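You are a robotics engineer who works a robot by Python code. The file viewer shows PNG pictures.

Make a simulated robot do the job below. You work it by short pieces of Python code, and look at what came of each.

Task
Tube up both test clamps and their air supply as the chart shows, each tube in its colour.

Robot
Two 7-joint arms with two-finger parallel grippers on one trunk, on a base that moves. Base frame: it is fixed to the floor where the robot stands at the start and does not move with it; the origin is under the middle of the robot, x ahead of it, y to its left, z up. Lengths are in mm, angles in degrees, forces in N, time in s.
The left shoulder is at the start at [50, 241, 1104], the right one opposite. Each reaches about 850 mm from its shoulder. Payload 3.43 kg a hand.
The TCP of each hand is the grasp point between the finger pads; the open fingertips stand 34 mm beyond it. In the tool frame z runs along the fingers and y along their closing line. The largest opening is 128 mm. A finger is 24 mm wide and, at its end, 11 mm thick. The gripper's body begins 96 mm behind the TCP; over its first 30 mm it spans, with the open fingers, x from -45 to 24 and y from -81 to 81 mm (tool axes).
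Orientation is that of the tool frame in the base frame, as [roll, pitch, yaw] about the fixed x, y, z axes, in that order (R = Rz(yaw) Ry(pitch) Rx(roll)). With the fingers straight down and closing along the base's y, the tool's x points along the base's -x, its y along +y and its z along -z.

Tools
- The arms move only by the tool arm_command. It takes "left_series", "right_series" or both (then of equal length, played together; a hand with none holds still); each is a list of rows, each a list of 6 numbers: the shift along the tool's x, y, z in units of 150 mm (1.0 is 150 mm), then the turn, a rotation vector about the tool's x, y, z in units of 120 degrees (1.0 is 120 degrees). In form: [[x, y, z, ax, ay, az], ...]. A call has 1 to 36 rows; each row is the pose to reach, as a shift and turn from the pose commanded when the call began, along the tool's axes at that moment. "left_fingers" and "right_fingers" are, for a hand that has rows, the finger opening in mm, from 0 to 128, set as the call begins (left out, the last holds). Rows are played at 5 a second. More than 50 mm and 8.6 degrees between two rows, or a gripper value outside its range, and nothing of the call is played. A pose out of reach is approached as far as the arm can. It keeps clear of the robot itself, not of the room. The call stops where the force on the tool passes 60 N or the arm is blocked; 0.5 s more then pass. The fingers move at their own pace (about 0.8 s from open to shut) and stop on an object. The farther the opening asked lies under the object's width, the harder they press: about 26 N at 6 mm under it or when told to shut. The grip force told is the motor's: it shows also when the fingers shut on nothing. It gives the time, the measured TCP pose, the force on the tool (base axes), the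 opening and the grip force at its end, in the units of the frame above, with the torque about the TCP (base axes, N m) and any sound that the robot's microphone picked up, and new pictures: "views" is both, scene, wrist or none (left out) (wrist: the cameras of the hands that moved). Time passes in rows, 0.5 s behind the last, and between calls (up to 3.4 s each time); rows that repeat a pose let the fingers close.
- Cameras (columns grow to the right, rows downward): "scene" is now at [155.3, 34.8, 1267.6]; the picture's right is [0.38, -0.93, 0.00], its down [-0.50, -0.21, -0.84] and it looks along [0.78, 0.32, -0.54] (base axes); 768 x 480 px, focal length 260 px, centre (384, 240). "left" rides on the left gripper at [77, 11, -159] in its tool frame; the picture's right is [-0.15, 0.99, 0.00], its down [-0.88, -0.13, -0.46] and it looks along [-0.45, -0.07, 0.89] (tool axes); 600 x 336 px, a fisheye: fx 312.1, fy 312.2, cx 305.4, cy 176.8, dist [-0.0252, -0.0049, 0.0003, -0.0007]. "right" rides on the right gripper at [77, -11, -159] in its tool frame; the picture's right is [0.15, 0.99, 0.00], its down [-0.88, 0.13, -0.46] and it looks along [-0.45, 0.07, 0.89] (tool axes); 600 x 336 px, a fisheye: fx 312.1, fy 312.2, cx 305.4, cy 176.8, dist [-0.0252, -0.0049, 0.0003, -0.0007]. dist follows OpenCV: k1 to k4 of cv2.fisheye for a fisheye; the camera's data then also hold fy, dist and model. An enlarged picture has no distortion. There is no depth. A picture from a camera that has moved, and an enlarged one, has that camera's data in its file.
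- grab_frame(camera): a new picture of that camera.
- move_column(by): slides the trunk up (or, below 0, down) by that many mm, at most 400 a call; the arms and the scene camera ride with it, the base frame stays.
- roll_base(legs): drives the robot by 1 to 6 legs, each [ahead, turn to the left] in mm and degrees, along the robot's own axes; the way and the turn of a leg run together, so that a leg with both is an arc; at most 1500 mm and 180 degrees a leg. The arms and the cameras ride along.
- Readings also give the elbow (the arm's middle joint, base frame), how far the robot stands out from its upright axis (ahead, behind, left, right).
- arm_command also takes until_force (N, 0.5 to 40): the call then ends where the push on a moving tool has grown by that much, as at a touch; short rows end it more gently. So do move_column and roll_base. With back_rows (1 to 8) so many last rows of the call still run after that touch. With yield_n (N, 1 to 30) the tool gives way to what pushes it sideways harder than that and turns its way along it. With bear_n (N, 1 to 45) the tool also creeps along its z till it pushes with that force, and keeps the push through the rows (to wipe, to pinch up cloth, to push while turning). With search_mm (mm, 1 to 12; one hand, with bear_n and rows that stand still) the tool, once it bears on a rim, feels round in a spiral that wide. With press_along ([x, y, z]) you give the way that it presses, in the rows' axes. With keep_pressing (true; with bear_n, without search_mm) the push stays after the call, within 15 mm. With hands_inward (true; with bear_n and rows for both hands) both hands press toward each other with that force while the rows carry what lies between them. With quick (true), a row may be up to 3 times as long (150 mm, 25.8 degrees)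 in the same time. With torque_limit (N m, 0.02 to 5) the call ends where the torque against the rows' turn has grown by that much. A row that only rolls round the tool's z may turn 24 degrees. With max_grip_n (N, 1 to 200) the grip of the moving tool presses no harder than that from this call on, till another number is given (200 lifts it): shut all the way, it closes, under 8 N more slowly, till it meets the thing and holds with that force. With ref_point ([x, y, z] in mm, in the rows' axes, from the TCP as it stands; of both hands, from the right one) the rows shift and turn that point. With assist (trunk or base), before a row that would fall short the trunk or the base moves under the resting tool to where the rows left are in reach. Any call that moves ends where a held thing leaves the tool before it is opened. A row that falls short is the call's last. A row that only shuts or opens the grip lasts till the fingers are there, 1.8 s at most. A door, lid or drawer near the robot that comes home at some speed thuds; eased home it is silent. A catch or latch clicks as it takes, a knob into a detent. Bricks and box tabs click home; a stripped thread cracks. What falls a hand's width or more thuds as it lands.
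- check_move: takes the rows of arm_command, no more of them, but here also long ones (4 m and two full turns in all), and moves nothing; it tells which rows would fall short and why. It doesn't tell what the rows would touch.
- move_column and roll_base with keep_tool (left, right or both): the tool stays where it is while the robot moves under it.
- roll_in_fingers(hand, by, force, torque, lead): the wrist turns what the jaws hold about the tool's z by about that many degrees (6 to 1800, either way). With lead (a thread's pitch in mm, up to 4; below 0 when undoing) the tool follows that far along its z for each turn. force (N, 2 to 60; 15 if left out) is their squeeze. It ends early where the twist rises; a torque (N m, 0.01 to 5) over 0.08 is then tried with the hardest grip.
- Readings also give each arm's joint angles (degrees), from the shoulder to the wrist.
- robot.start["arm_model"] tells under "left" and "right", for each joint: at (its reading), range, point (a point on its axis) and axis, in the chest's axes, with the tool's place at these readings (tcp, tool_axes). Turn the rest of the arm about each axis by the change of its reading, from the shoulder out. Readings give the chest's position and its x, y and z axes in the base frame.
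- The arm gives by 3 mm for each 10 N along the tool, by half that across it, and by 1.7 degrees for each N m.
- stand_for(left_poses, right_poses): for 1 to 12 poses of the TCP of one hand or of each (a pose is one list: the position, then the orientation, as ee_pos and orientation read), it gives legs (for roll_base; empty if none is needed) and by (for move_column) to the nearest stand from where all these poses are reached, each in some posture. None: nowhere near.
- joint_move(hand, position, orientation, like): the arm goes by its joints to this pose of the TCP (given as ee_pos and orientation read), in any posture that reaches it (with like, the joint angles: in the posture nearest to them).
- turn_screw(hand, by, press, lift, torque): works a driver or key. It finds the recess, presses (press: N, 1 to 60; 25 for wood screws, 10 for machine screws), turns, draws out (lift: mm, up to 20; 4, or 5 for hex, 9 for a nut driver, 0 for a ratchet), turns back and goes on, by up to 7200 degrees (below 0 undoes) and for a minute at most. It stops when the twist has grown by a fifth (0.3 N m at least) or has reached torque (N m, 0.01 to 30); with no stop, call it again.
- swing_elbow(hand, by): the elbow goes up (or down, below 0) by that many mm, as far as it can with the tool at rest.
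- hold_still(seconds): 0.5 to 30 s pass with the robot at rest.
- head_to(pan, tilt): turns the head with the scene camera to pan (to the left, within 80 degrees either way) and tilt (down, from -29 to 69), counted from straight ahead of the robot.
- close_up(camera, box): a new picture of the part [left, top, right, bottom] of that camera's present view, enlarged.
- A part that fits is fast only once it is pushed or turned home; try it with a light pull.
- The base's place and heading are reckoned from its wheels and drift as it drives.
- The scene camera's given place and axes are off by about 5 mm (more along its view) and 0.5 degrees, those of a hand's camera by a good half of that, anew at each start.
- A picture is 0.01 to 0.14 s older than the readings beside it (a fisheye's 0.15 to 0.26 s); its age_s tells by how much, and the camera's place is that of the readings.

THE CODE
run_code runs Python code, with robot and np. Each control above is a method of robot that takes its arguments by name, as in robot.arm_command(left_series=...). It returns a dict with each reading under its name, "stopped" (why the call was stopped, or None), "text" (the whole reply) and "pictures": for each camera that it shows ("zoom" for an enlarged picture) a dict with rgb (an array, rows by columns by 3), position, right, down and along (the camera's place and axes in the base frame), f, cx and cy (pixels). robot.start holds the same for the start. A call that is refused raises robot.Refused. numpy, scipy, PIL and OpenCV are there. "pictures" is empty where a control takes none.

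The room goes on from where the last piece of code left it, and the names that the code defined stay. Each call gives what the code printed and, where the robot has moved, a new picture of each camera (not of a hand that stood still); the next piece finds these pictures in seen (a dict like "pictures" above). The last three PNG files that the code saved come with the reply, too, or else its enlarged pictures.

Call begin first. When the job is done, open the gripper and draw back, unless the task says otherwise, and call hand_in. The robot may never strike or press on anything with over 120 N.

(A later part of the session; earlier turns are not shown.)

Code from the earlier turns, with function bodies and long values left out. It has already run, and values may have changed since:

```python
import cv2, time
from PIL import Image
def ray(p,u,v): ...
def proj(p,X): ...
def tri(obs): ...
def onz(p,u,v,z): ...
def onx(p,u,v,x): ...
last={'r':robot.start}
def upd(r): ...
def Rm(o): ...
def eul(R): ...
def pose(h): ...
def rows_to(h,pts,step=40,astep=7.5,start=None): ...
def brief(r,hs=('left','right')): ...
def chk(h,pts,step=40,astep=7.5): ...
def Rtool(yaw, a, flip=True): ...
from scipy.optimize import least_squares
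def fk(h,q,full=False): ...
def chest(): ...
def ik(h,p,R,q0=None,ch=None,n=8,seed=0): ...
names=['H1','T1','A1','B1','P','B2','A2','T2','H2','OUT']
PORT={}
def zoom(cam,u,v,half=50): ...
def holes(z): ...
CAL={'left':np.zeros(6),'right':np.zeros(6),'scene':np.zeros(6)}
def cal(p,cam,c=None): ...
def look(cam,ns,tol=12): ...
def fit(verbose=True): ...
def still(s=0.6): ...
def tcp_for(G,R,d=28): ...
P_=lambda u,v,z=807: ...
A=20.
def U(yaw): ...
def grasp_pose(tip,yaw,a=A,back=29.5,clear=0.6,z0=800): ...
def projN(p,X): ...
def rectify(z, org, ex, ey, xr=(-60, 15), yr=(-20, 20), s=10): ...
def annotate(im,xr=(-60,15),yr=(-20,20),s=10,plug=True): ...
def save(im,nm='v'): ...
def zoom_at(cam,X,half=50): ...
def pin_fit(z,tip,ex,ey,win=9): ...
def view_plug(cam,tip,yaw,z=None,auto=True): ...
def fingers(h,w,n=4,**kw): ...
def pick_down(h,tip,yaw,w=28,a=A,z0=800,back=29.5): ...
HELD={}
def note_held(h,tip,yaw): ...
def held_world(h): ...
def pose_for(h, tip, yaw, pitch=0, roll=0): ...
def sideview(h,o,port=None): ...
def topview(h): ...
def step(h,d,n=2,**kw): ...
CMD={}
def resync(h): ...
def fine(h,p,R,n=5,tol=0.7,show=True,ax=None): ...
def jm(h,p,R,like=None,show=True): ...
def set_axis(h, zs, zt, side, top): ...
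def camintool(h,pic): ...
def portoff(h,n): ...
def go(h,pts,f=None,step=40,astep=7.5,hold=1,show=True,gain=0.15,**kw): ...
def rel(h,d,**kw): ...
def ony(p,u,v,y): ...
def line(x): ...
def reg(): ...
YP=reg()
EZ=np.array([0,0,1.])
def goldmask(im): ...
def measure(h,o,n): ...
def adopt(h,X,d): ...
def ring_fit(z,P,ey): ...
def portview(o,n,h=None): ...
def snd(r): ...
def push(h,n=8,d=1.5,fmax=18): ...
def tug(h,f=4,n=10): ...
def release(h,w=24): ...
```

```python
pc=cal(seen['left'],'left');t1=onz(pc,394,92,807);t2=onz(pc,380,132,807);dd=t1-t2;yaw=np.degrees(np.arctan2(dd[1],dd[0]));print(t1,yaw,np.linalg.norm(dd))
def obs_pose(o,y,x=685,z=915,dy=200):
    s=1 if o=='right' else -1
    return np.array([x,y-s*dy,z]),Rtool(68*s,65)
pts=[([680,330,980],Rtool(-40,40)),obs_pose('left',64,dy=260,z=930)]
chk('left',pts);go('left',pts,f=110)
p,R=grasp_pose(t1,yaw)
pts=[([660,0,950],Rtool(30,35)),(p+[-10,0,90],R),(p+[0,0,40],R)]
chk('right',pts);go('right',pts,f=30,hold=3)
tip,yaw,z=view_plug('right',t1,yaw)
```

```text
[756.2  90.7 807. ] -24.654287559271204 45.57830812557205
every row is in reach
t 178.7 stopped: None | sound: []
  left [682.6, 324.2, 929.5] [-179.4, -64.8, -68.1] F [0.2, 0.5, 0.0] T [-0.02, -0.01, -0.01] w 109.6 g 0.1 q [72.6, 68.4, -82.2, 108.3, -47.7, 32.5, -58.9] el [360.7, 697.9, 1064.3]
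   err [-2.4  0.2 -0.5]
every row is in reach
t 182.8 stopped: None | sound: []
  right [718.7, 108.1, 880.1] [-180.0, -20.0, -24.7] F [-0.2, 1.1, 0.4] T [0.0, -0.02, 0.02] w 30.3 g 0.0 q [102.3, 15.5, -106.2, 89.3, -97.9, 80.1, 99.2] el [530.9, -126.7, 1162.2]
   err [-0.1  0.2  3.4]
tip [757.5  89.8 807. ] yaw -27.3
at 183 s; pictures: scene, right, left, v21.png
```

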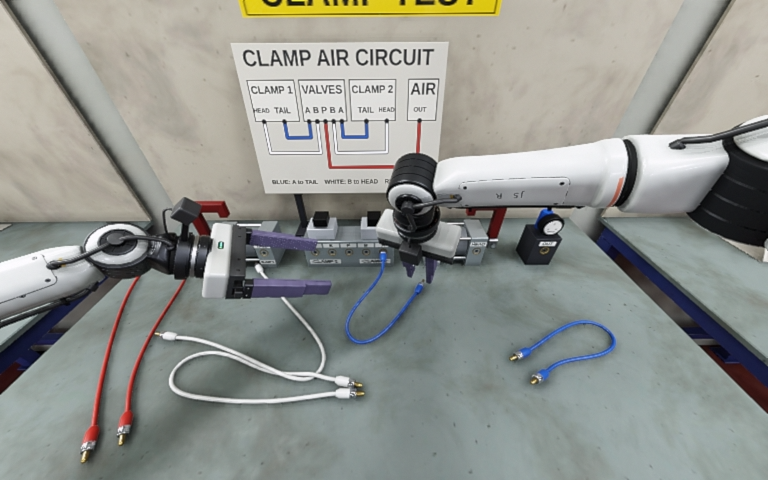

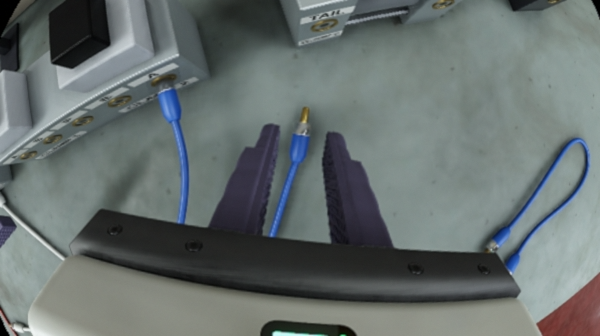

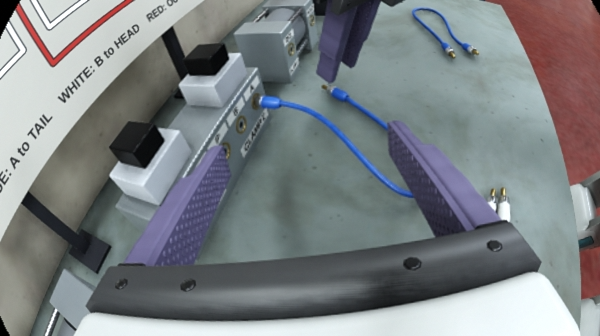

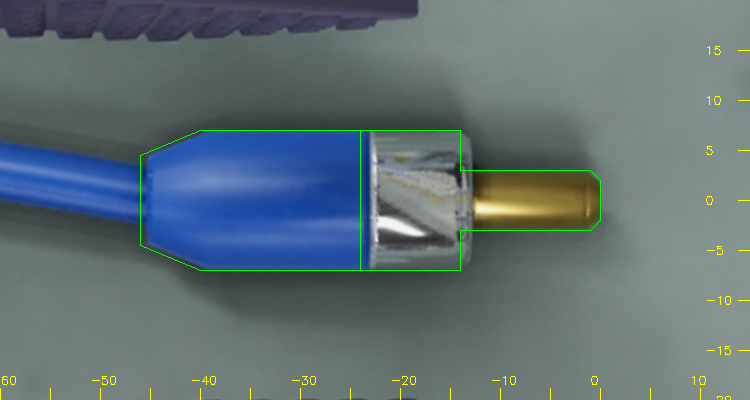

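```python
def pick(h,tip,yaw,w=26,a=A,back=29.0,z0=800):
    p,R=grasp_pose(tip,yaw,a=a,back=back,clear=0,z0=z0)
    go(h,[(p+[0,0,24],R)],f=w,show=False,step=10,hold=2,gain=0.5)
    r=go(h,[(p+[0,0,5],R)],step=4,until_force=4,show=False,gain=0.3)
    if not r['stopped']: r=go(h,[(p+[0,0,-4],R)],step=1.5,until_force=3,show=False)
    print('touch dz',pose(h)[0]-p)
    return p,R
def sideplug(o,tip,yaw):
    z=zoom_at(o,tip-20*U(yaw));save(annotate(rectify(z,tip,U(yaw),EZ)[0]));return z
sideplug('left',tip,yaw)
pick('right',tip,yaw)
tip,yaw,z=view_plug('right',tip,yaw)
sideplug('left',tip,yaw)
```

```text
t 187.1 stopped: stopped in row 6 (right hand): the force on the tool changed by as much as was asked; the commanded pose now lies on the row's line, as far along as the tool got | sound: []
  right [722.7, 110.4, 835.4] [180.0, -20.0, -27.4] F [-0.3, -0.6, 0.5] T [-0.03, 0.0, -0.01] w 26.2 g 0.1 q [98.6, 13.4, -109.7, 86.8, -100.6, 76.7, 103.1] el [532.1, -116.4, 1143.4]
   err [1.3 1.9 3.3]
touch dz [ 1.3  1.9 -0.7]
tip [756.6  88.3 807. ] yaw -27.5
at 187 s; pictures: scene, right, v22.png, v23.png, v24.png
```

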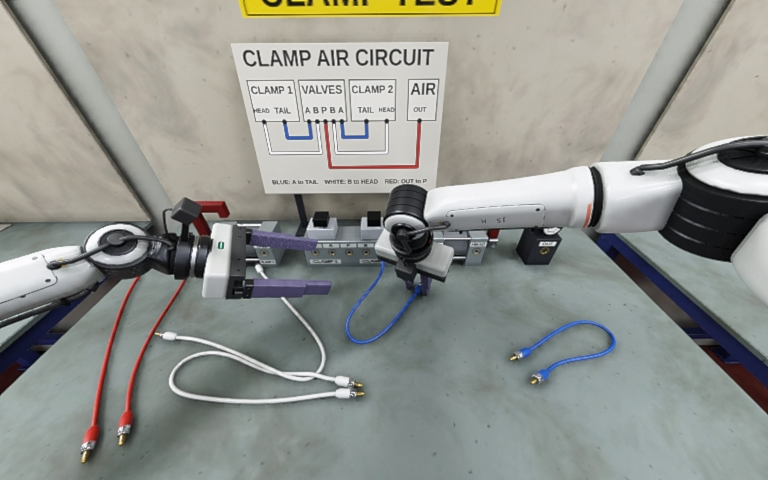

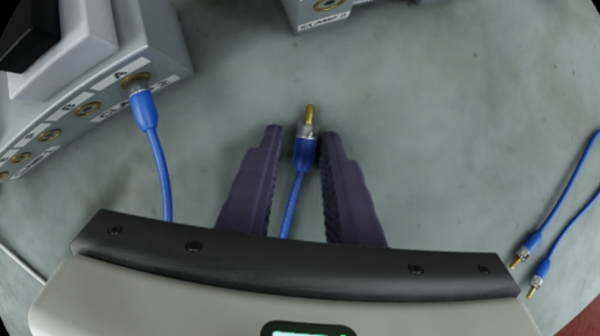

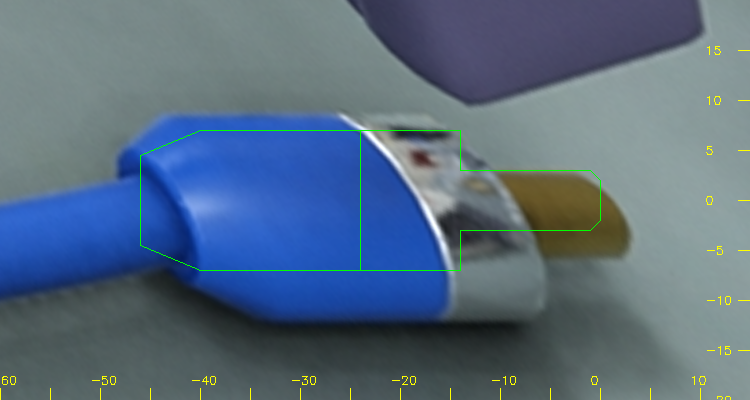

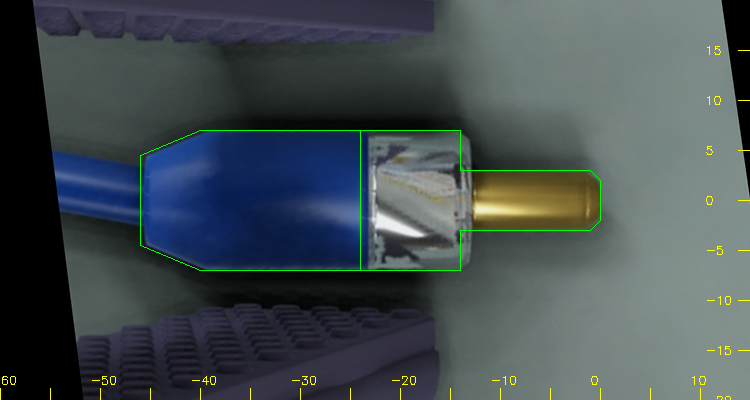

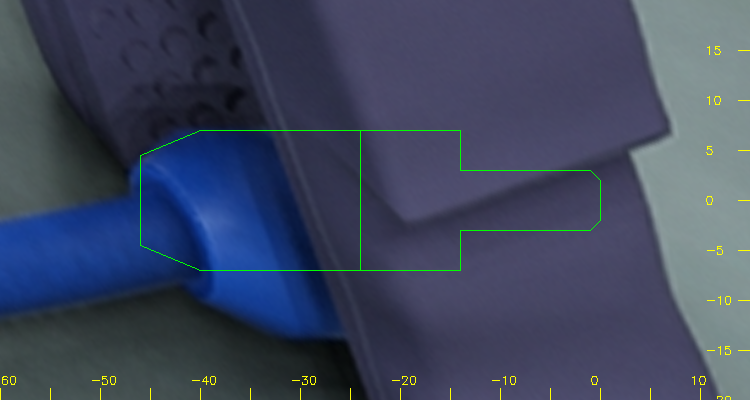

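```python
def grip(h,tip,yaw,da=0,db=0):
    rel(h,da*U(yaw)+db*U(yaw+90)+[0,0,0.3],step=2,show=False)
    fingers(h,0,6)
    tip,yaw,z=view_plug(h,tip+db*U(yaw+90)*0,yaw);print('in tool',CMD[h][1].T@(tip-CMD[h][0]))
    HELD[h]=(np.array([28.8,0,35.7]),np.array([0.99,0,0.14]))
    return tip,yaw
tip,yaw=grip('right',tip,yaw,-1.3,-2.7)
p,R=pose_for('right',PORT['T2']-26*U(YP),YP,0)
pts=[(CMD['right'][0]+[0,0,25],None),(p,R)]
chk('right',pts);go('right',pts,step=6,astep=3,hold=3)
X,d=measure('right','left','T2')
```

```text
t 189.5 stopped: None | sound: []
  right [719.0, 106.0, 835.7] [180.0, -20.0, -27.4] F [0.2, -0.2, 0.3] T [-0.02, 0.0, 0.0] w 12.9 g 25.9 q [98.8, 14.2, -109.8, 88.0, -100.8, 76.6, 103.5] el [535.1, -120.1, 1141.0]
tip [755.6  87.3 807. ] yaw -27.5
in tool [28.9  2.7 41.1]
every row is in reach
t 193.4 stopped: None | sound: []
  right [745.9, 60.3, 881.9] [-179.9, -8.0, 0.7] F [-0.8, -0.6, -0.4] T [-0.01, 0.02, -0.01] w 12.9 g 25.7 q [99.5, 23.4, -102.3, 79.0, -86.4, 78.5, 54.3] el [521.5, -169.7, 1147.7]
   err [-0.5 -3.   0.6]
right ring [ 1.8 -0.5  1.9 19.5] pin a,b,ang,w [-25.5  -1.7   0.5   5.6]
left ring [ 2.9 -0.7 10.4 23. ] pin a,b,ang,w [-28.1  -3.7 -11.6   6.4]
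tip off (along,left,up) [-26.   -1.9  -5.2] pitch -11.5 yaw 0.0
at 193 s; pictures: scene, right, v25.png, v26.png
```

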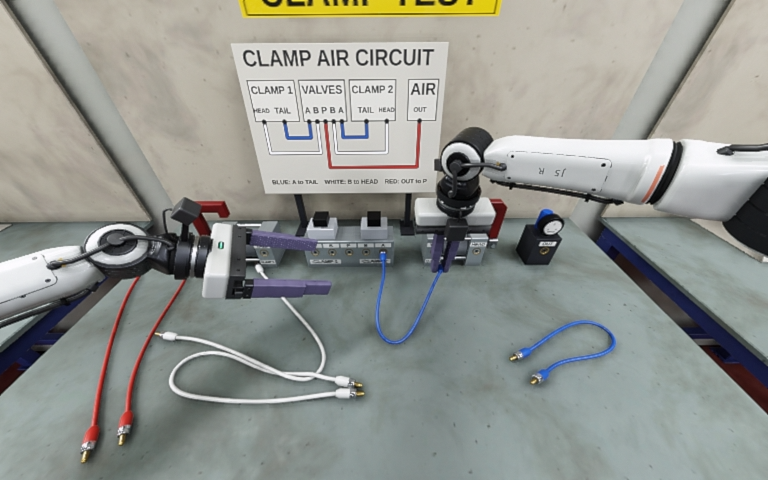

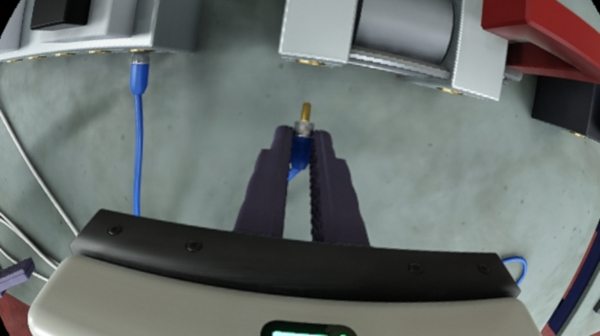

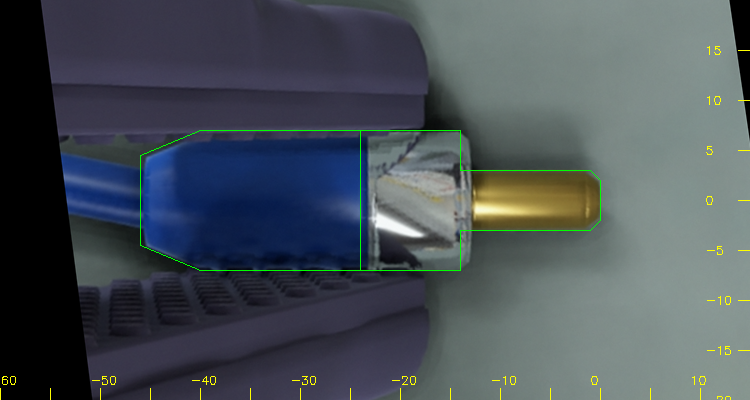

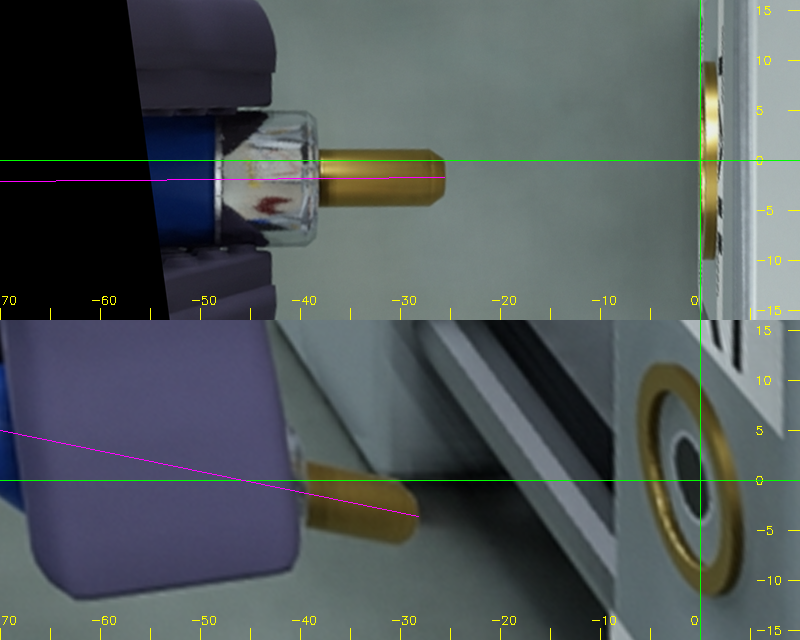

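```python
def align(h,o,n,X,d,so=22):
    adopt(h,X,d);p,R=pose_for(h,PORT[n]-so*U(YP),YP,0);print('lean',eul(R))
    go(h,[(p,R)],step=4,astep=2,hold=3,gain=0,show=False)
    return measure(h,o,n)
X,d=align('right','left','T2',X,d)
```

```text
held [28.1  1.5 40.9] [94.2  0.  33.5]
lean [180.  -19.6   0.6]
right ring [ 0.9 -0.   5.6 19.5] pin a,b,ang,w [-23.9   0.3   0.    5.6]
left ring [ 2.9 -0.8 10.4 23. ] pin a,b,ang,w [-23.9   0.2  -1.1   6.5]
tip off (along,left,up) [-23.9   0.3   0.4] pitch -1.1 yaw -0.0
at 195 s; pictures: scene, right, v27.png
```

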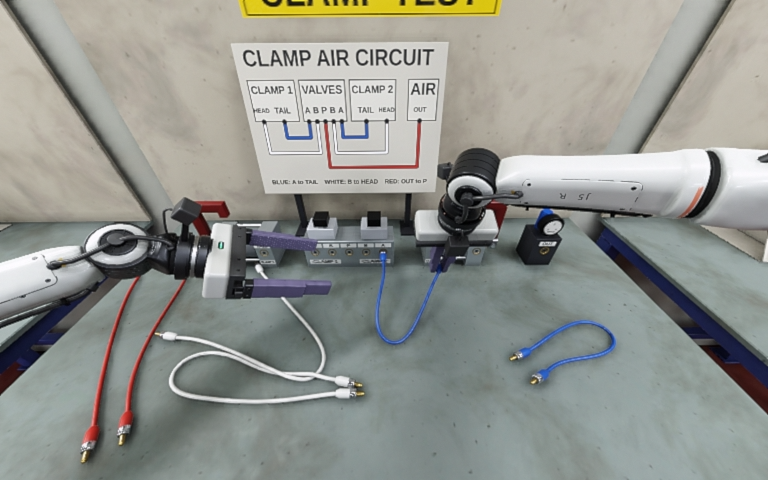

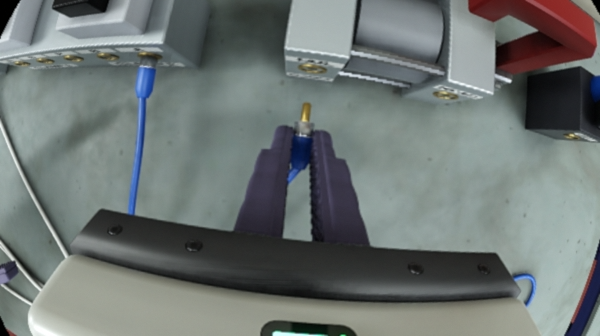

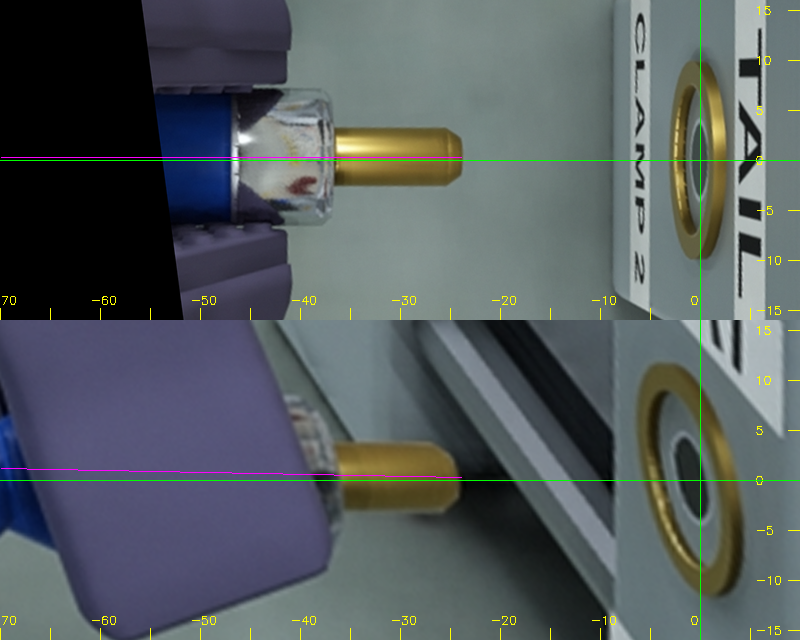

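```python
def enter(h,o,n,X,depth=7):
    P=PORT[n];e=X-P;al=e@U(YP);lat=e-al*U(YP)
    rel(h,-lat+(-al-6)*U(YP),step=3,hold=2,show=False)
    r=rel(h,(6+depth)*U(YP),step=1.5,until_force=7);print(snd(r))
    portview(o,n,h)
enter('right','left','T2',X)
```

```text
t 199.2 stopped: None | sound: []
  right [772.5, 62.8, 880.5] [-179.9, -19.7, 0.7] F [-2.6, -0.9, 1.9] T [-0.01, 0.03, -0.01] w 12.9 g 25.7 q [99.5, 25.0, -104.2, 84.6, -97.6, 70.7, 61.2] el [519.0, -177.7, 1145.8]
   err [-2.1 -2.   1.8]
[]
at 199 s; pictures: scene, right, v28.png
```

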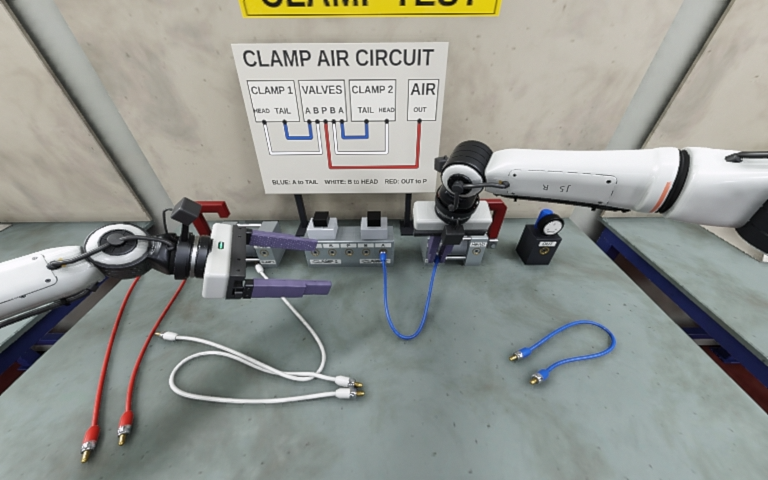

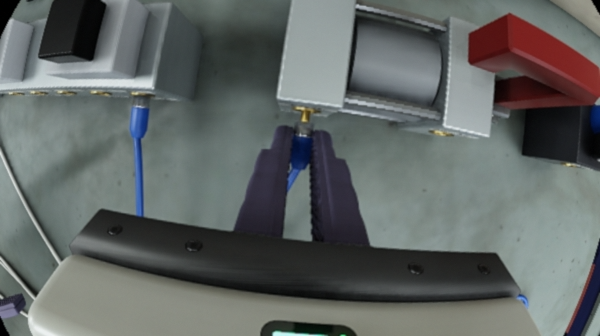

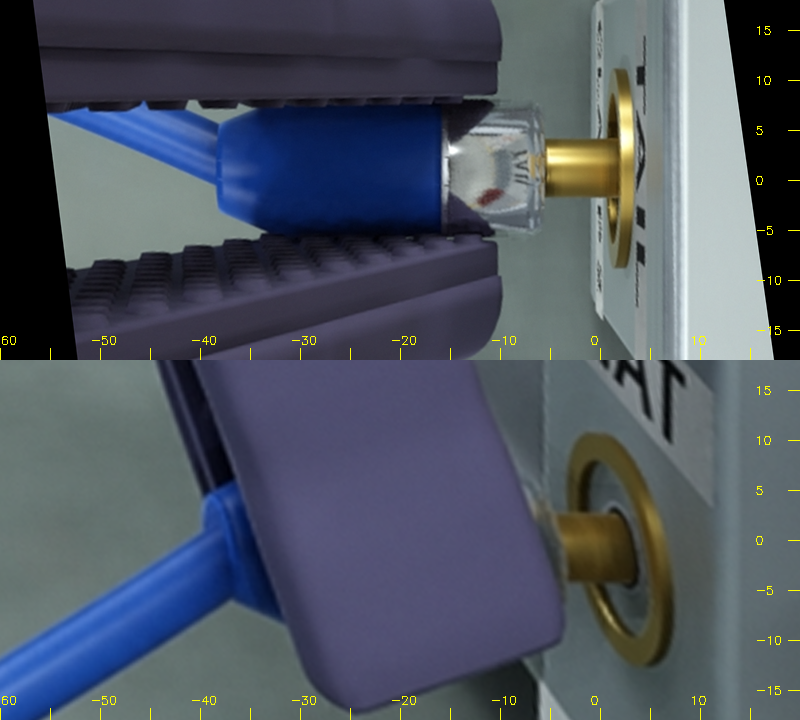

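```python
push('right',n=12,d=1.5,fmax=20)
portview('left','T2','right')
tug('right')
```

```text
0 [772.1  63.1 880.9] [-4.2 -0.4  0.1] 12.9 []
1 [772.5  63.1 880.9] [-6.4 -1.8  2.4] 12.9 []
2 [773.5  63.5 879.9] [-8.4 -2.6  2.5] 12.9 []
3 [774.3  61.  879.6] [-12.3  -2.3   4.7] 12.9 []
4 [774.3  61.  879.6] [-11.3  -2.3   5. ] 12.9 []
5 [777.3  63.  879.8] [-10.7  -2.6   3.9] 12.9 ['heard: snap']
6 [778.9  62.2 879.1] [-12.2  -3.4   4.2] 12.9 []
7 [778.9  62.1 879.1] [-14.   -1.6   3. ] 12.9 []
8 [779.   62.1 879.3] [-17.4  -2.2   4.7] 12.9 []
9 [779.1  62.1 879.3] [-18.7  -3.6   4.7] 13.0 []
10 [779.3  62.2 879.4] [-24.1  -4.6   6.9] 13.0 []
tug 4 [779.   62.1 879.1] [-15.4, -2.1, 5.0] []
tug 4 [778.7  62.2 878.7] [-5.1, -2.9, 2.5] []
tug 2.6 [778.3  62.1 878.9] [1.5, -0.7, 1.7] []
tug 0.8 [778.3  62.  878.8] [3.0, 0.1, 1.4] []
at 214 s; pictures: scene, right, v29.png
```

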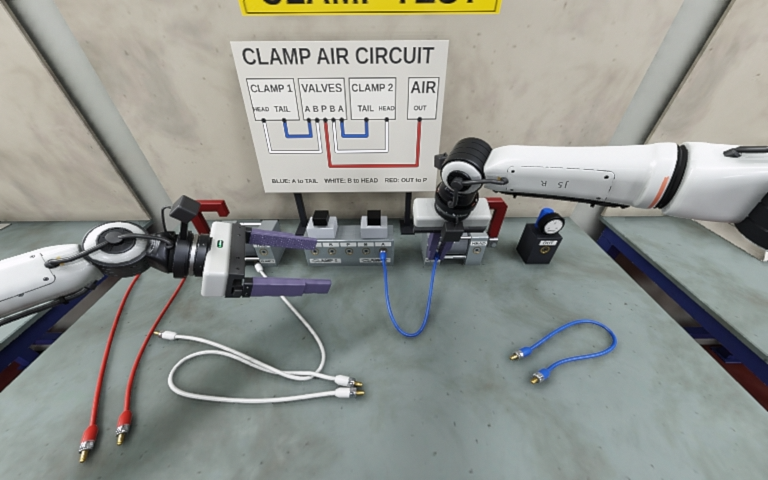

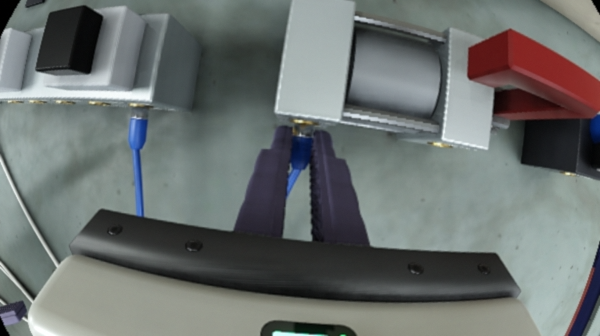

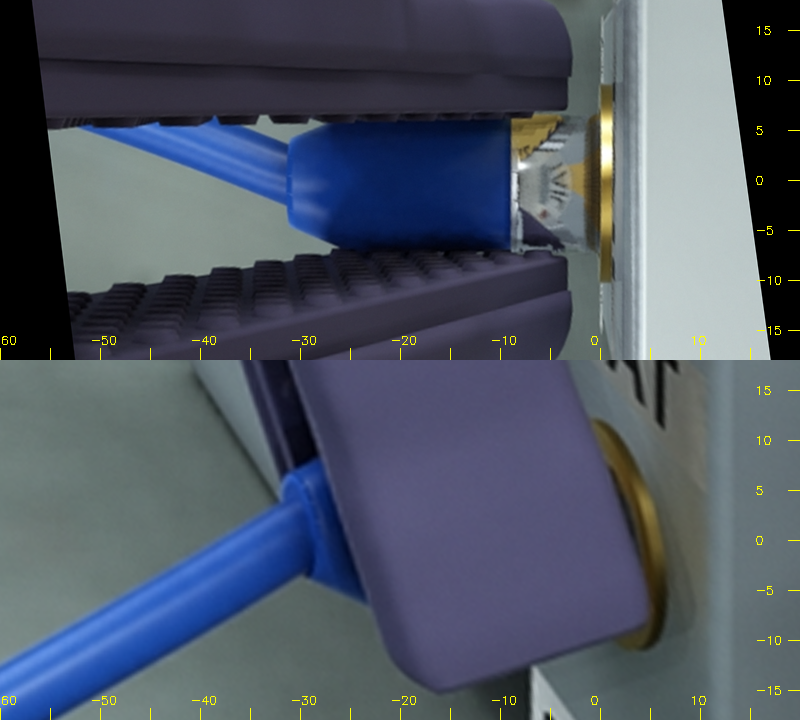

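```python
release('right')
portview('left','T2','right')
go('right',[([640,-120,980],Rtool(0,20))],f=40)
pts=[([620,340,960],Rtool(-40,35)),([530,320,900],Rtool(0,22))]
chk('left',pts);go('left',pts,f=128,hold=3)
z=zoom('left',305,120,110);Image.fromarray(z['rgb']).save('w2.png')
```

```text
reseat [-9.0, 0.6, 4.1] []
[-3.2, -0.9, 3.3]
t 218.0 stopped: None | sound: []
  right [778.3, 62.0, 879.0] [-179.8, -19.7, 0.7] F [0.1, -0.9, 0.1] T [-0.01, 0.01, -0.05] w 23.9 g 0.0 q [100.3, 24.2, -105.2, 82.7, -96.3, 69.9, 60.0] el [521.1, -173.4, 1146.0]
[]
t 220.4 stopped: None | sound: []
  right [729.6, 60.4, 957.8] [-179.9, -19.9, 0.7] F [-0.5, -0.1, 0.8] T [0.01, -0.01, 0.0] w 23.9 g 0.0 q [108.9, 29.2, -100.8, 94.6, -91.5, 78.6, 64.8] el [497.8, -198.2, 1187.8]
   err [ 5.2 -0.6 -1.8]
[]
t 222.2 stopped: None | sound: []
  right [644.6, -117.4, 977.6] [-179.8, -20.3, -0.1] F [-0.2, 0.8, 1.0] T [-0.03, -0.02, -0.02] w 39.8 g 0.1 q [115.1, 65.9, -100.2, 117.8, -90.9, 83.9, 51.8] el [365.3, -336.9, 1158.6]
   err [ 4.6  2.6 -2.4]
every row is in reach
t 225.2 stopped: None | sound: []
  left [526.9, 320.5, 899.8] [-179.6, -22.5, 0.2] F [-0.3, 0.2, 1.1] T [-0.02, 0.0, 0.0] w 127.8 g 0.1 q [103.1, 43.4, -97.1, 143.9, -105.0, 88.1, 101.5] el [467.8, 617.8, 1147.8]
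   err [-3.1  0.5 -0.2]
at 225 s; pictures: scene, right, left, v30.png, w2.png
```

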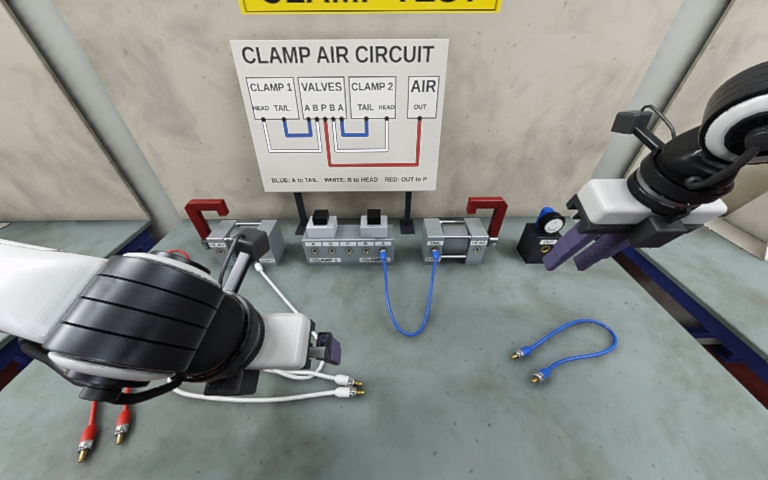

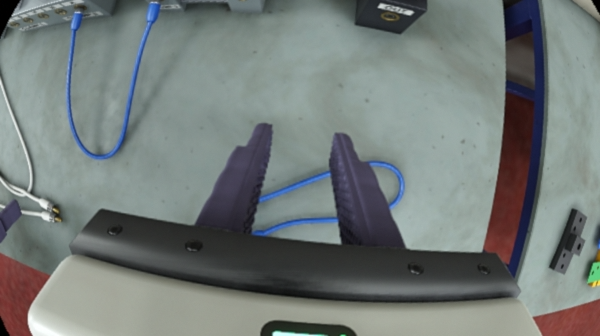

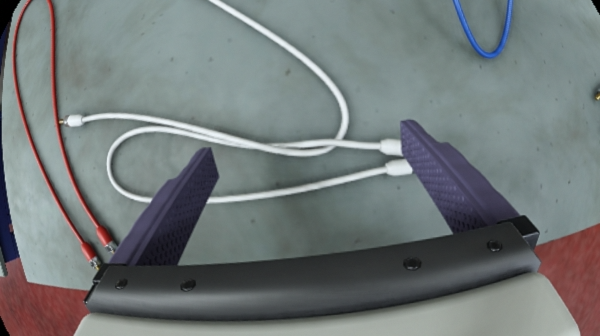

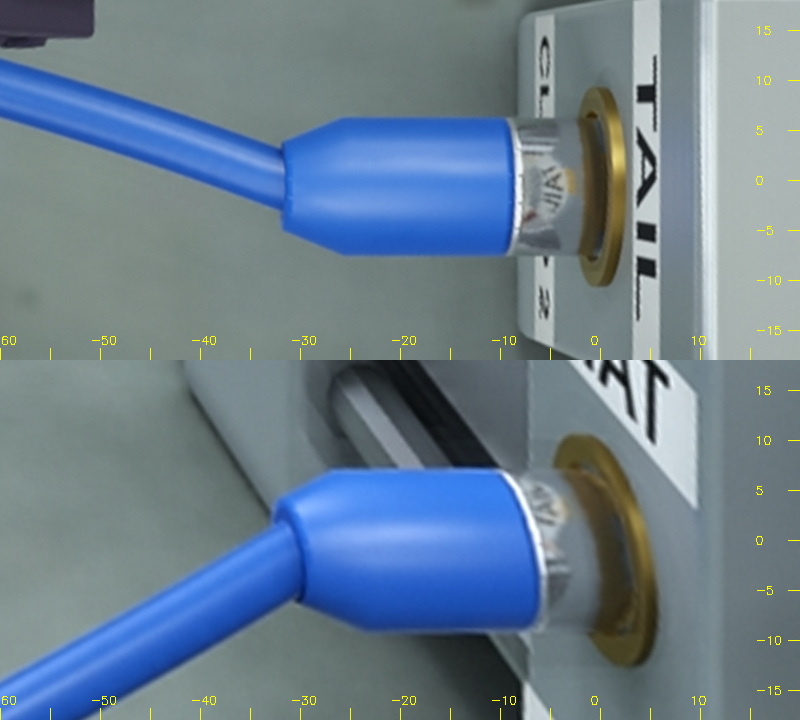

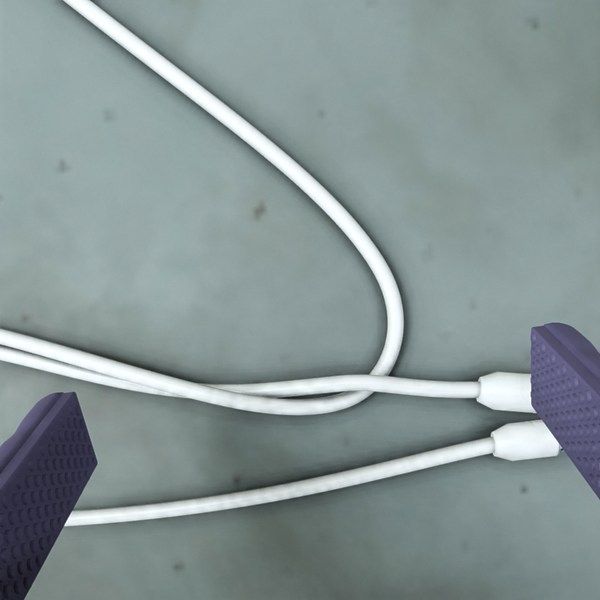

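```python
zc=cal(z,'left')
for n,u,v in [('s1',395,330),('s2',392,280),('s3',370,240),('x2',372,382),('x1',200,388),('far rear',480,390),('near rear',492,442)]:print(n,onz(zc,u,v,803))
s1,s2=onz(zc,395,325,803),onz(zc,385,265,803);G=(s1+s2)/2;dd=s2-s1;yw=np.degrees(np.arctan2(dd[1],dd[0]));print(G,yw)
p,R=grasp_pose(G,yw,a=3,back=0,clear=0)
pts=[(p+[0,0,70],R),(p+[0,0,25],R)]
chk('left',pts);go('left',pts,f=28,hold=3,gain=.5)
z=zoom_at('left',G,70);save(annotate(rectify(z,G,U(yw),U(yw+90),(-50,30),(-30,30))[0],(-50,30),(-30,30),plug=False))
```

```text
s1 [560.7 288.8 803. ]
s2 [579.1 287.8 803. ]
s3 [594.7 294.2 803. ]
x2 [542.6 299.6 803. ]
x1 [548.7 365.  803. ]
far rear [534.5 260.  803. ]
near rear [514.5 257.7 803. ]
[573.7 289.2 803. ] 2.8769360671841646
every row is in reach
t 226.9 stopped: None | sound: []
  left [569.7, 289.5, 859.0] [-179.8, -3.0, 3.1] F [0.2, 0.6, 0.0] T [-0.03, 0.03, -0.01] w 28.3 g 0.0 q [96.6, 35.3, -97.8, 117.4, -90.1, 84.0, 85.0] el [496.5, 580.1, 1123.1]
   err [-2.2  0.4 -0.6]
at 227 s; pictures: scene, left, v31.png
```

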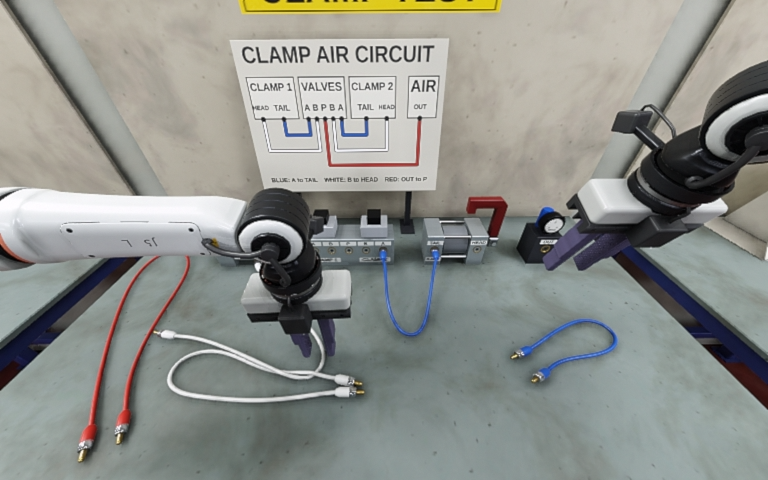

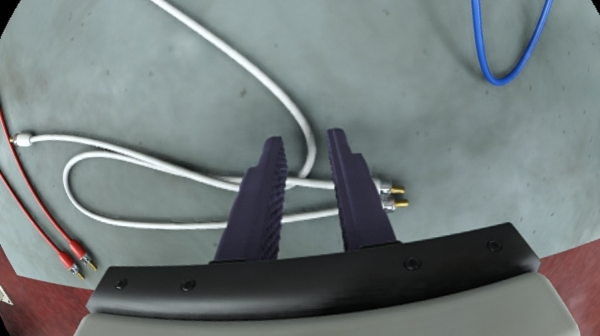

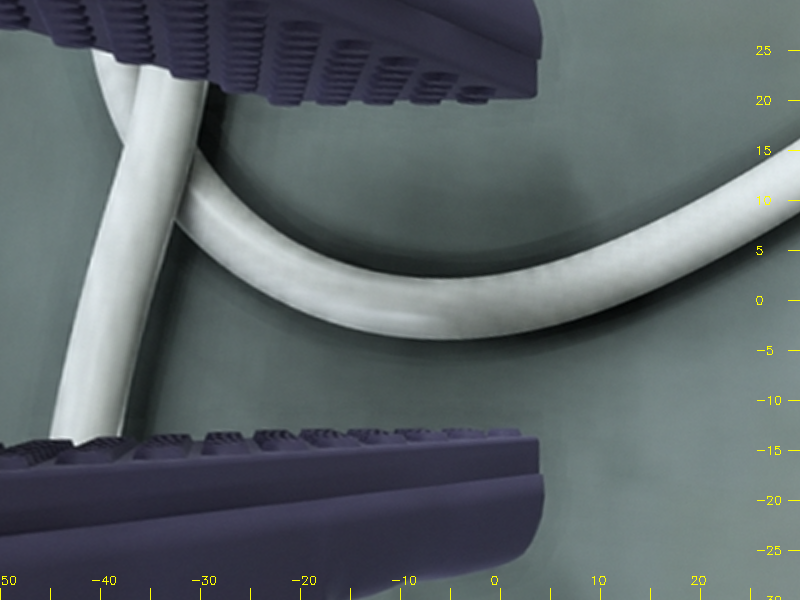

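```python
G2=G+14*U(yw)+3.7*U(yw+90);yw2=yw+22
pick('left',G2,yw2,w=22,a=3,back=0)
rel('left',[0,0,0.4],show=False)
fingers('left',0,7,max_grip_n=12)
c=CMD['left'][0]
go('left',[(c+[0,-5,20],None),(c+[0,-40,40],None)],step=8,hold=2)
z=robot.close_up(camera='scene',box=[200,290,420,430])
```

```text
t 231.2 stopped: stopped in row 6 (left hand): the force on the tool changed by as much as was asked; the commanded pose now lies on the row's line, as far along as the tool got | sound: []
  left [585.7, 292.7, 835.0] [-179.9, -2.9, 24.9] F [0.1, -0.2, 0.5] T [-0.04, -0.03, 0.0] w 21.6 g 0.0 q [94.4, 34.1, -100.2, 113.6, -92.6, 82.3, 104.5] el [501.3, 575.1, 1115.9]
   err [-0.2 -0.1  4.4]
touch dz [-0.2 -0.1  0.4]
t 234.3 stopped: None | sound: []
  left [586.2, 292.0, 834.5] [-179.8, -3.2, 24.8] F [-0.2, 0.6, -0.2] T [0.03, -0.02, 0.01] w 5.5 g 13.4 q [94.3, 33.9, -100.2, 113.7, -92.8, 82.3, 104.7] el [505.7, 572.9, 1113.2]
t 236.6 stopped: None | sound: []
  left [586.5, 252.5, 874.2] [-179.8, -3.2, 24.8] F [-0.1, 0.1, 0.2] T [0.01, -0.03, -0.03] w 5.5 g 14.1 q [97.5, 27.1, -96.1, 110.0, -87.5, 86.2, 107.5] el [515.3, 542.9, 1131.0]
   err [ 0.8 -0.2 -1.2]
at 237 s; pictures: scene, left, 431_zoom.png
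```

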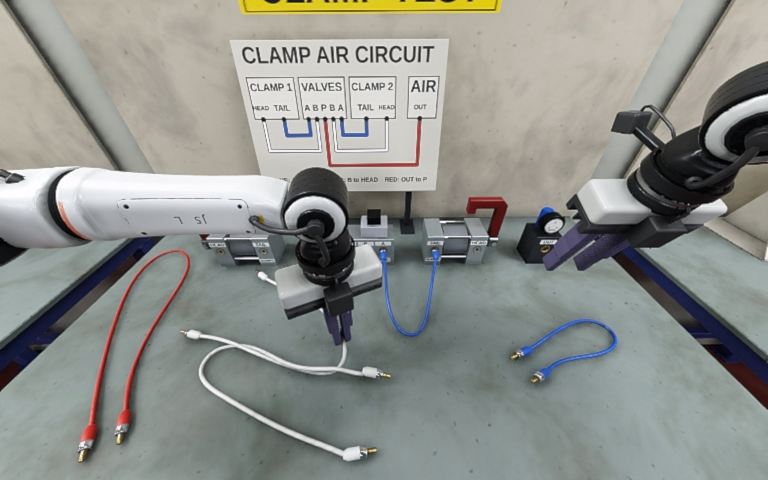

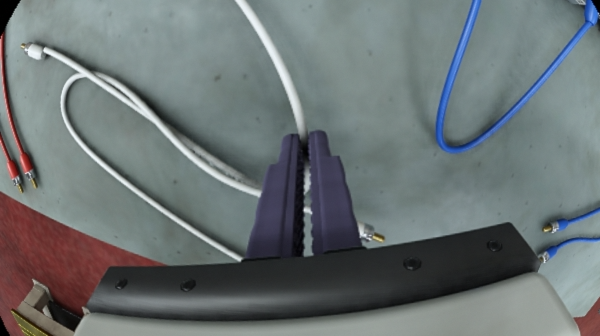

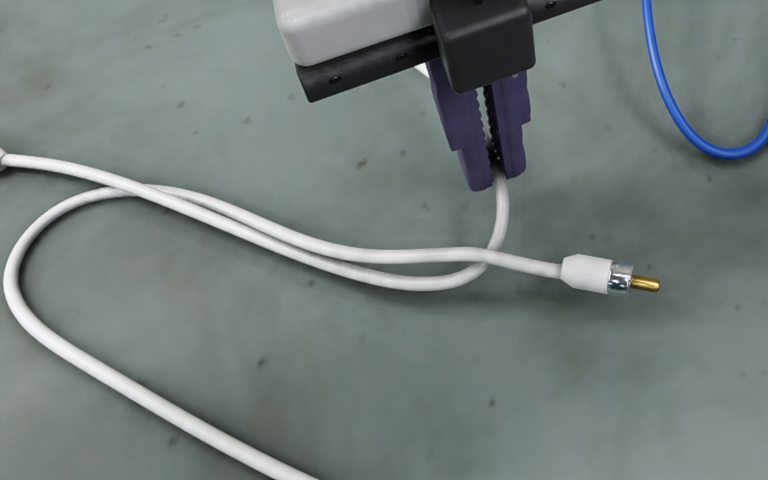

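```python
c=CMD['left'][0]
go('left',[(c+[25,5,-15],None),(c+[30,10,-36],None)],step=6,hold=2,until_force=4)
fingers('left',24)
go('left',[(CMD['left'][0]+[0,0,50],None),([600,480,960],Rtool(0,15))],hold=2,f=60)
z=robot.close_up(camera='scene',box=[130,240,450,480])
```

```text
t 239.7 stopped: None | sound: []
  left [615.3, 262.0, 838.7] [-179.9, -2.9, 24.8] F [0.1, 0.1, -0.4] T [-0.03, 0.0, 0.02] w 5.5 g 13.5 q [93.6, 27.2, -98.6, 104.4, -91.6, 83.2, 102.1] el [517.0, 543.6, 1111.1]
   err [-0.5 -0.7 -0.5]
t 241.2 stopped: None | sound: []
  left [615.7, 263.4, 839.6] [-179.9, -2.9, 24.8] F [-0.3, 0.0, -0.5] T [0.0, 0.01, -0.02] w 24.4 g 0.0 q [93.6, 27.2, -98.6, 104.3, -91.5, 83.2, 102.0] el [517.0, 543.6, 1111.1]
t 243.4 stopped: None | sound: []
  left [600.1, 479.1, 962.4] [-180.0, -15.2, 0.1] F [-0.4, -0.4, -0.2] T [-0.03, 0.0, 0.01] w 60.5 g 0.1 q [105.9, 71.1, -89.2, 123.4, -89.0, 91.2, 52.4] el [346.4, 704.9, 1131.4]
   err [ 0.1 -0.9  2.4]
at 243 s; pictures: scene, left, 436_zoom.png
```

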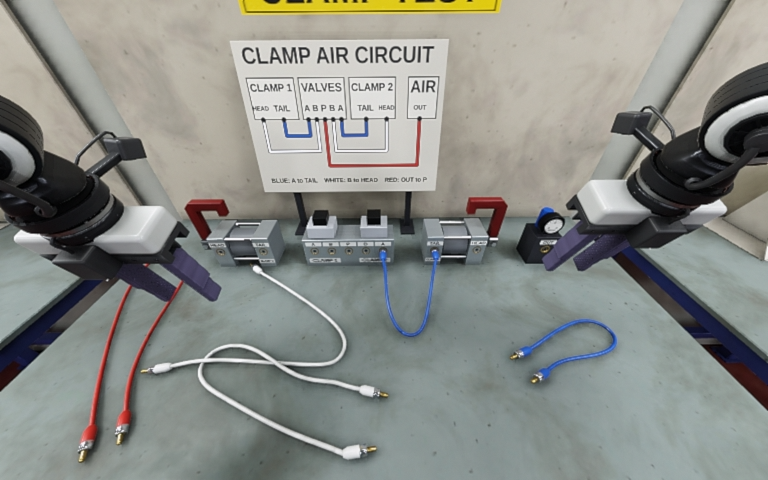

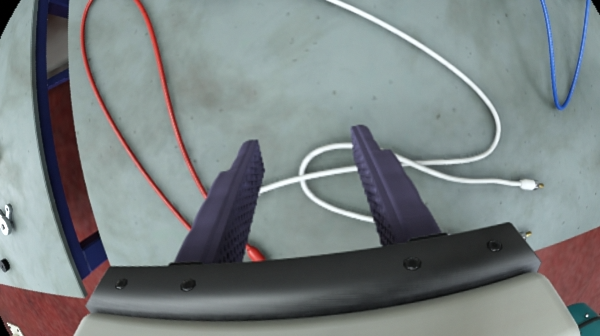

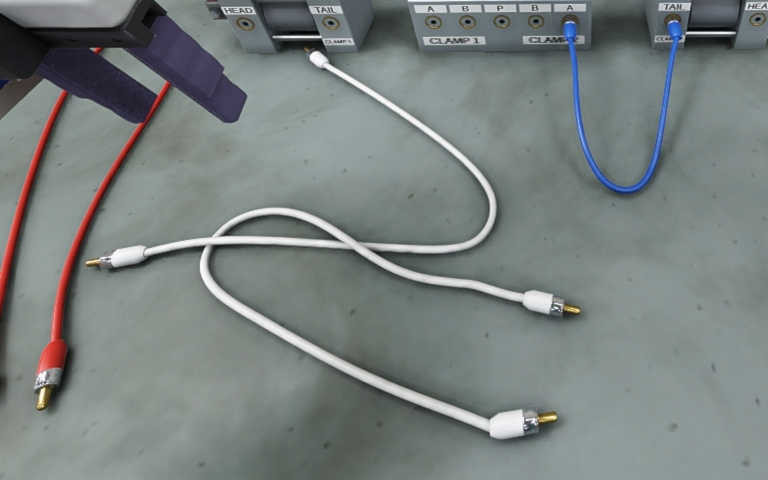

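```python
def calscene():
    O=[]
    for box in ([205,215,333,295],[290,215,418,295],[400,215,560,295]):
        z=robot.close_up(camera='scene',box=box)['pictures']['zoom']
        for hh in holes(z):
            o,d=ray(cal(z,'scene'),hh[0],hh[1]);best=min(names,key=lambda m:np.linalg.norm(np.cross(PORT[m]-o,d)));O.append((z,hh[0],hh[1],best))
    def res(c):
        r=[]
        for z,u,v,n in O:
            o,d=ray(cal(z,'scene',c),u,v);r.append(np.cross(PORT[n]-o,d))
        return np.r_[np.concatenate(r),c/np.array([5,5,7,.5,.5,.5])]
    o=least_squares(res,np.zeros(6),loss='soft_l1');CAL['scene']=o.x;print([n for *_,n in O],o.x,np.abs(o.fun).max())
calscene()
def bmap(xr=(390,830),yr=(-300,720),s=1.4,zz=803,boxes=None):
    # top-down map: y to the left, x up
    ys=yr[1]-(np.arange(int((yr[1]-yr[0])*s))+.5)/s;xs=xr[1]-(np.arange(int((xr[1]-xr[0])*s))+.5)/s
    X=np.stack(np.broadcast_arrays(xs[:,None],ys[None,:],np.float64(zz)),-1)
    out=np.zeros(X.shape[:2]+(3,),np.uint8)
    for box in boxes or ([0,200,448,480],[320,200,768,480]):
        z=cal(robot.close_up(camera='scene',box=box)['pictures']['zoom'],'scene');u,v=projN(z,X);H,W=z['rgb'].shape[:2]
        m=(u>1)&(u<W-1)&(v>1)&(v<H-1);im=cv2.remap(z['rgb'],(u-.5).astype(np.float32),(v-.5).astype(np.float32),cv2.INTER_CUBIC);out[m]=im[m]
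    ov=out.copy()
    for x in range(int(np.ceil(xr[0]/50)*50),xr[1],50):
        v=int((xr[1]-x)*s);cv2.line(ov,(0,v),(ov.shape[1],v),(255,255,0),1);cv2.putText(out,str(x),(2,v-2),0,.42,(255,255,0),1)
    for y in range(int(np.ceil(yr[0]/50)*50),yr[1],50):
        u=int((yr[1]-y)*s);cv2.line(ov,(u,0),(u,ov.shape[0]),(255,255,0),1);cv2.putText(out,str(y),(u+2,12),0,.42,(255,255,0),1)
    save(cv2.addWeighted(out,.78,ov,.22,0),'m')
bmap()
```

```text
['A1', 'T1', 'H1', 'B2', 'A2', 'A1', 'B1', 'P', 'OUT', 'H2', 'T2'] [-0.6  4.   4.9 -0.4 -0.4  0.1] 1.729578361655399
at 243 s; pictures: m32.png
```

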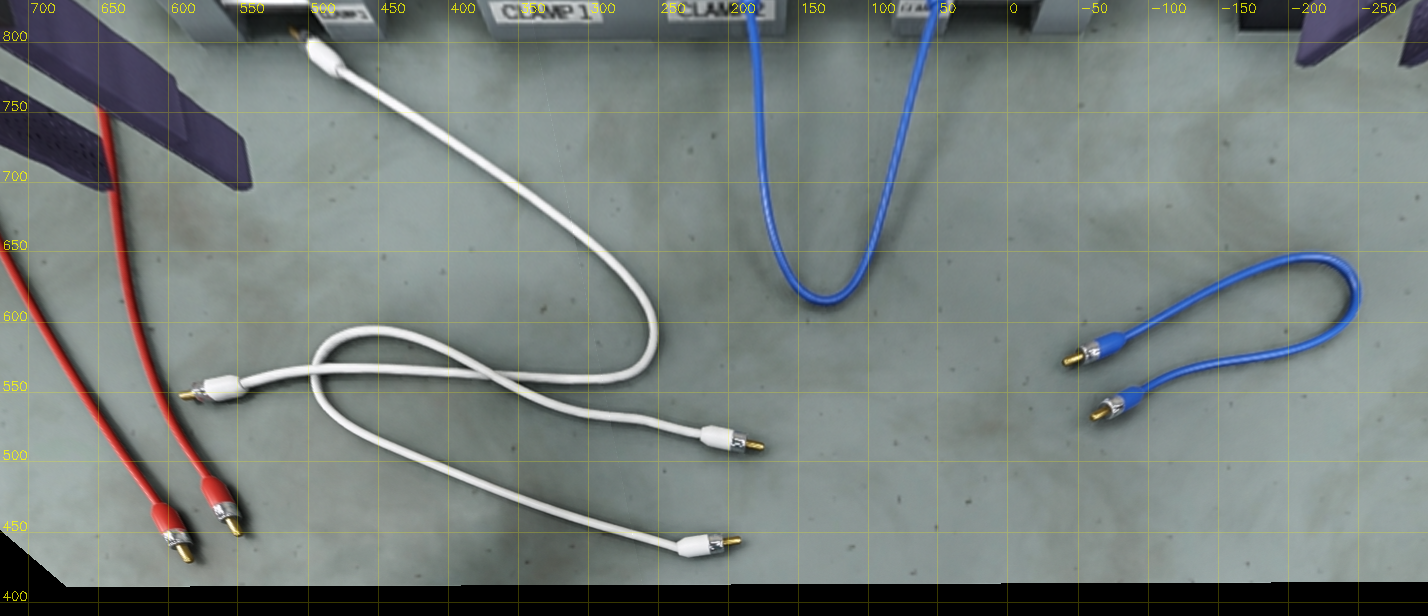

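```python
tipb=np.array([547,591,807.]);yb=99
p,R=grasp_pose(tipb-54*U(yb),yb-180,a=0,back=-27,clear=0)
pts=[(p+[0,0,90],R),(p+[0,0,35],R)]
chk('left',pts);go('left',pts,f=30,hold=3,gain=.5,max_grip_n=200)
tipb,yb,z=view_plug('left',tipb,yb)
for a in (20,10):
    p,R=grasp_pose([444,191,807],-85,a=a);print(ik('right',p,R,q0=last['r']['right_joint angles'],n=0)[0])
```

```text
every row is in reach
t 246.6 stopped: None | sound: []
  left [558.0, 512.0, 869.8] [-179.8, -0.2, -81.0] F [0.0, -0.1, 0.7] T [0.01, 0.02, 0.01] w 30.5 g 0.1 q [97.2, 74.8, -96.9, 120.4, -88.3, 88.9, -35.4] el [334.8, 711.9, 1106.0]
   err [-1.7  1.   0.8]
tip [546.6 589.5 807. ] yaw 99.9
(np.float64(243.81792572716128), np.float64(22.027046799580162), np.float64(3.552713678800501e-15), array([ 130.4,  -23. , -122.4,   99.9,  -42.7,   60.8,  172. ]), array([ 451.1,   73.5, 1272.8]))
(np.float64(16.684141272227414), np.float64(5.550504668645928), np.float64(3.944933268940076e-11), array([ 138.9,  -23. , -125.2,  108.3,  -38.3,   45.5,  172. ]), array([ 423.8,   73. , 1303.1]))
at 247 s; pictures: scene, left, v33.png
```

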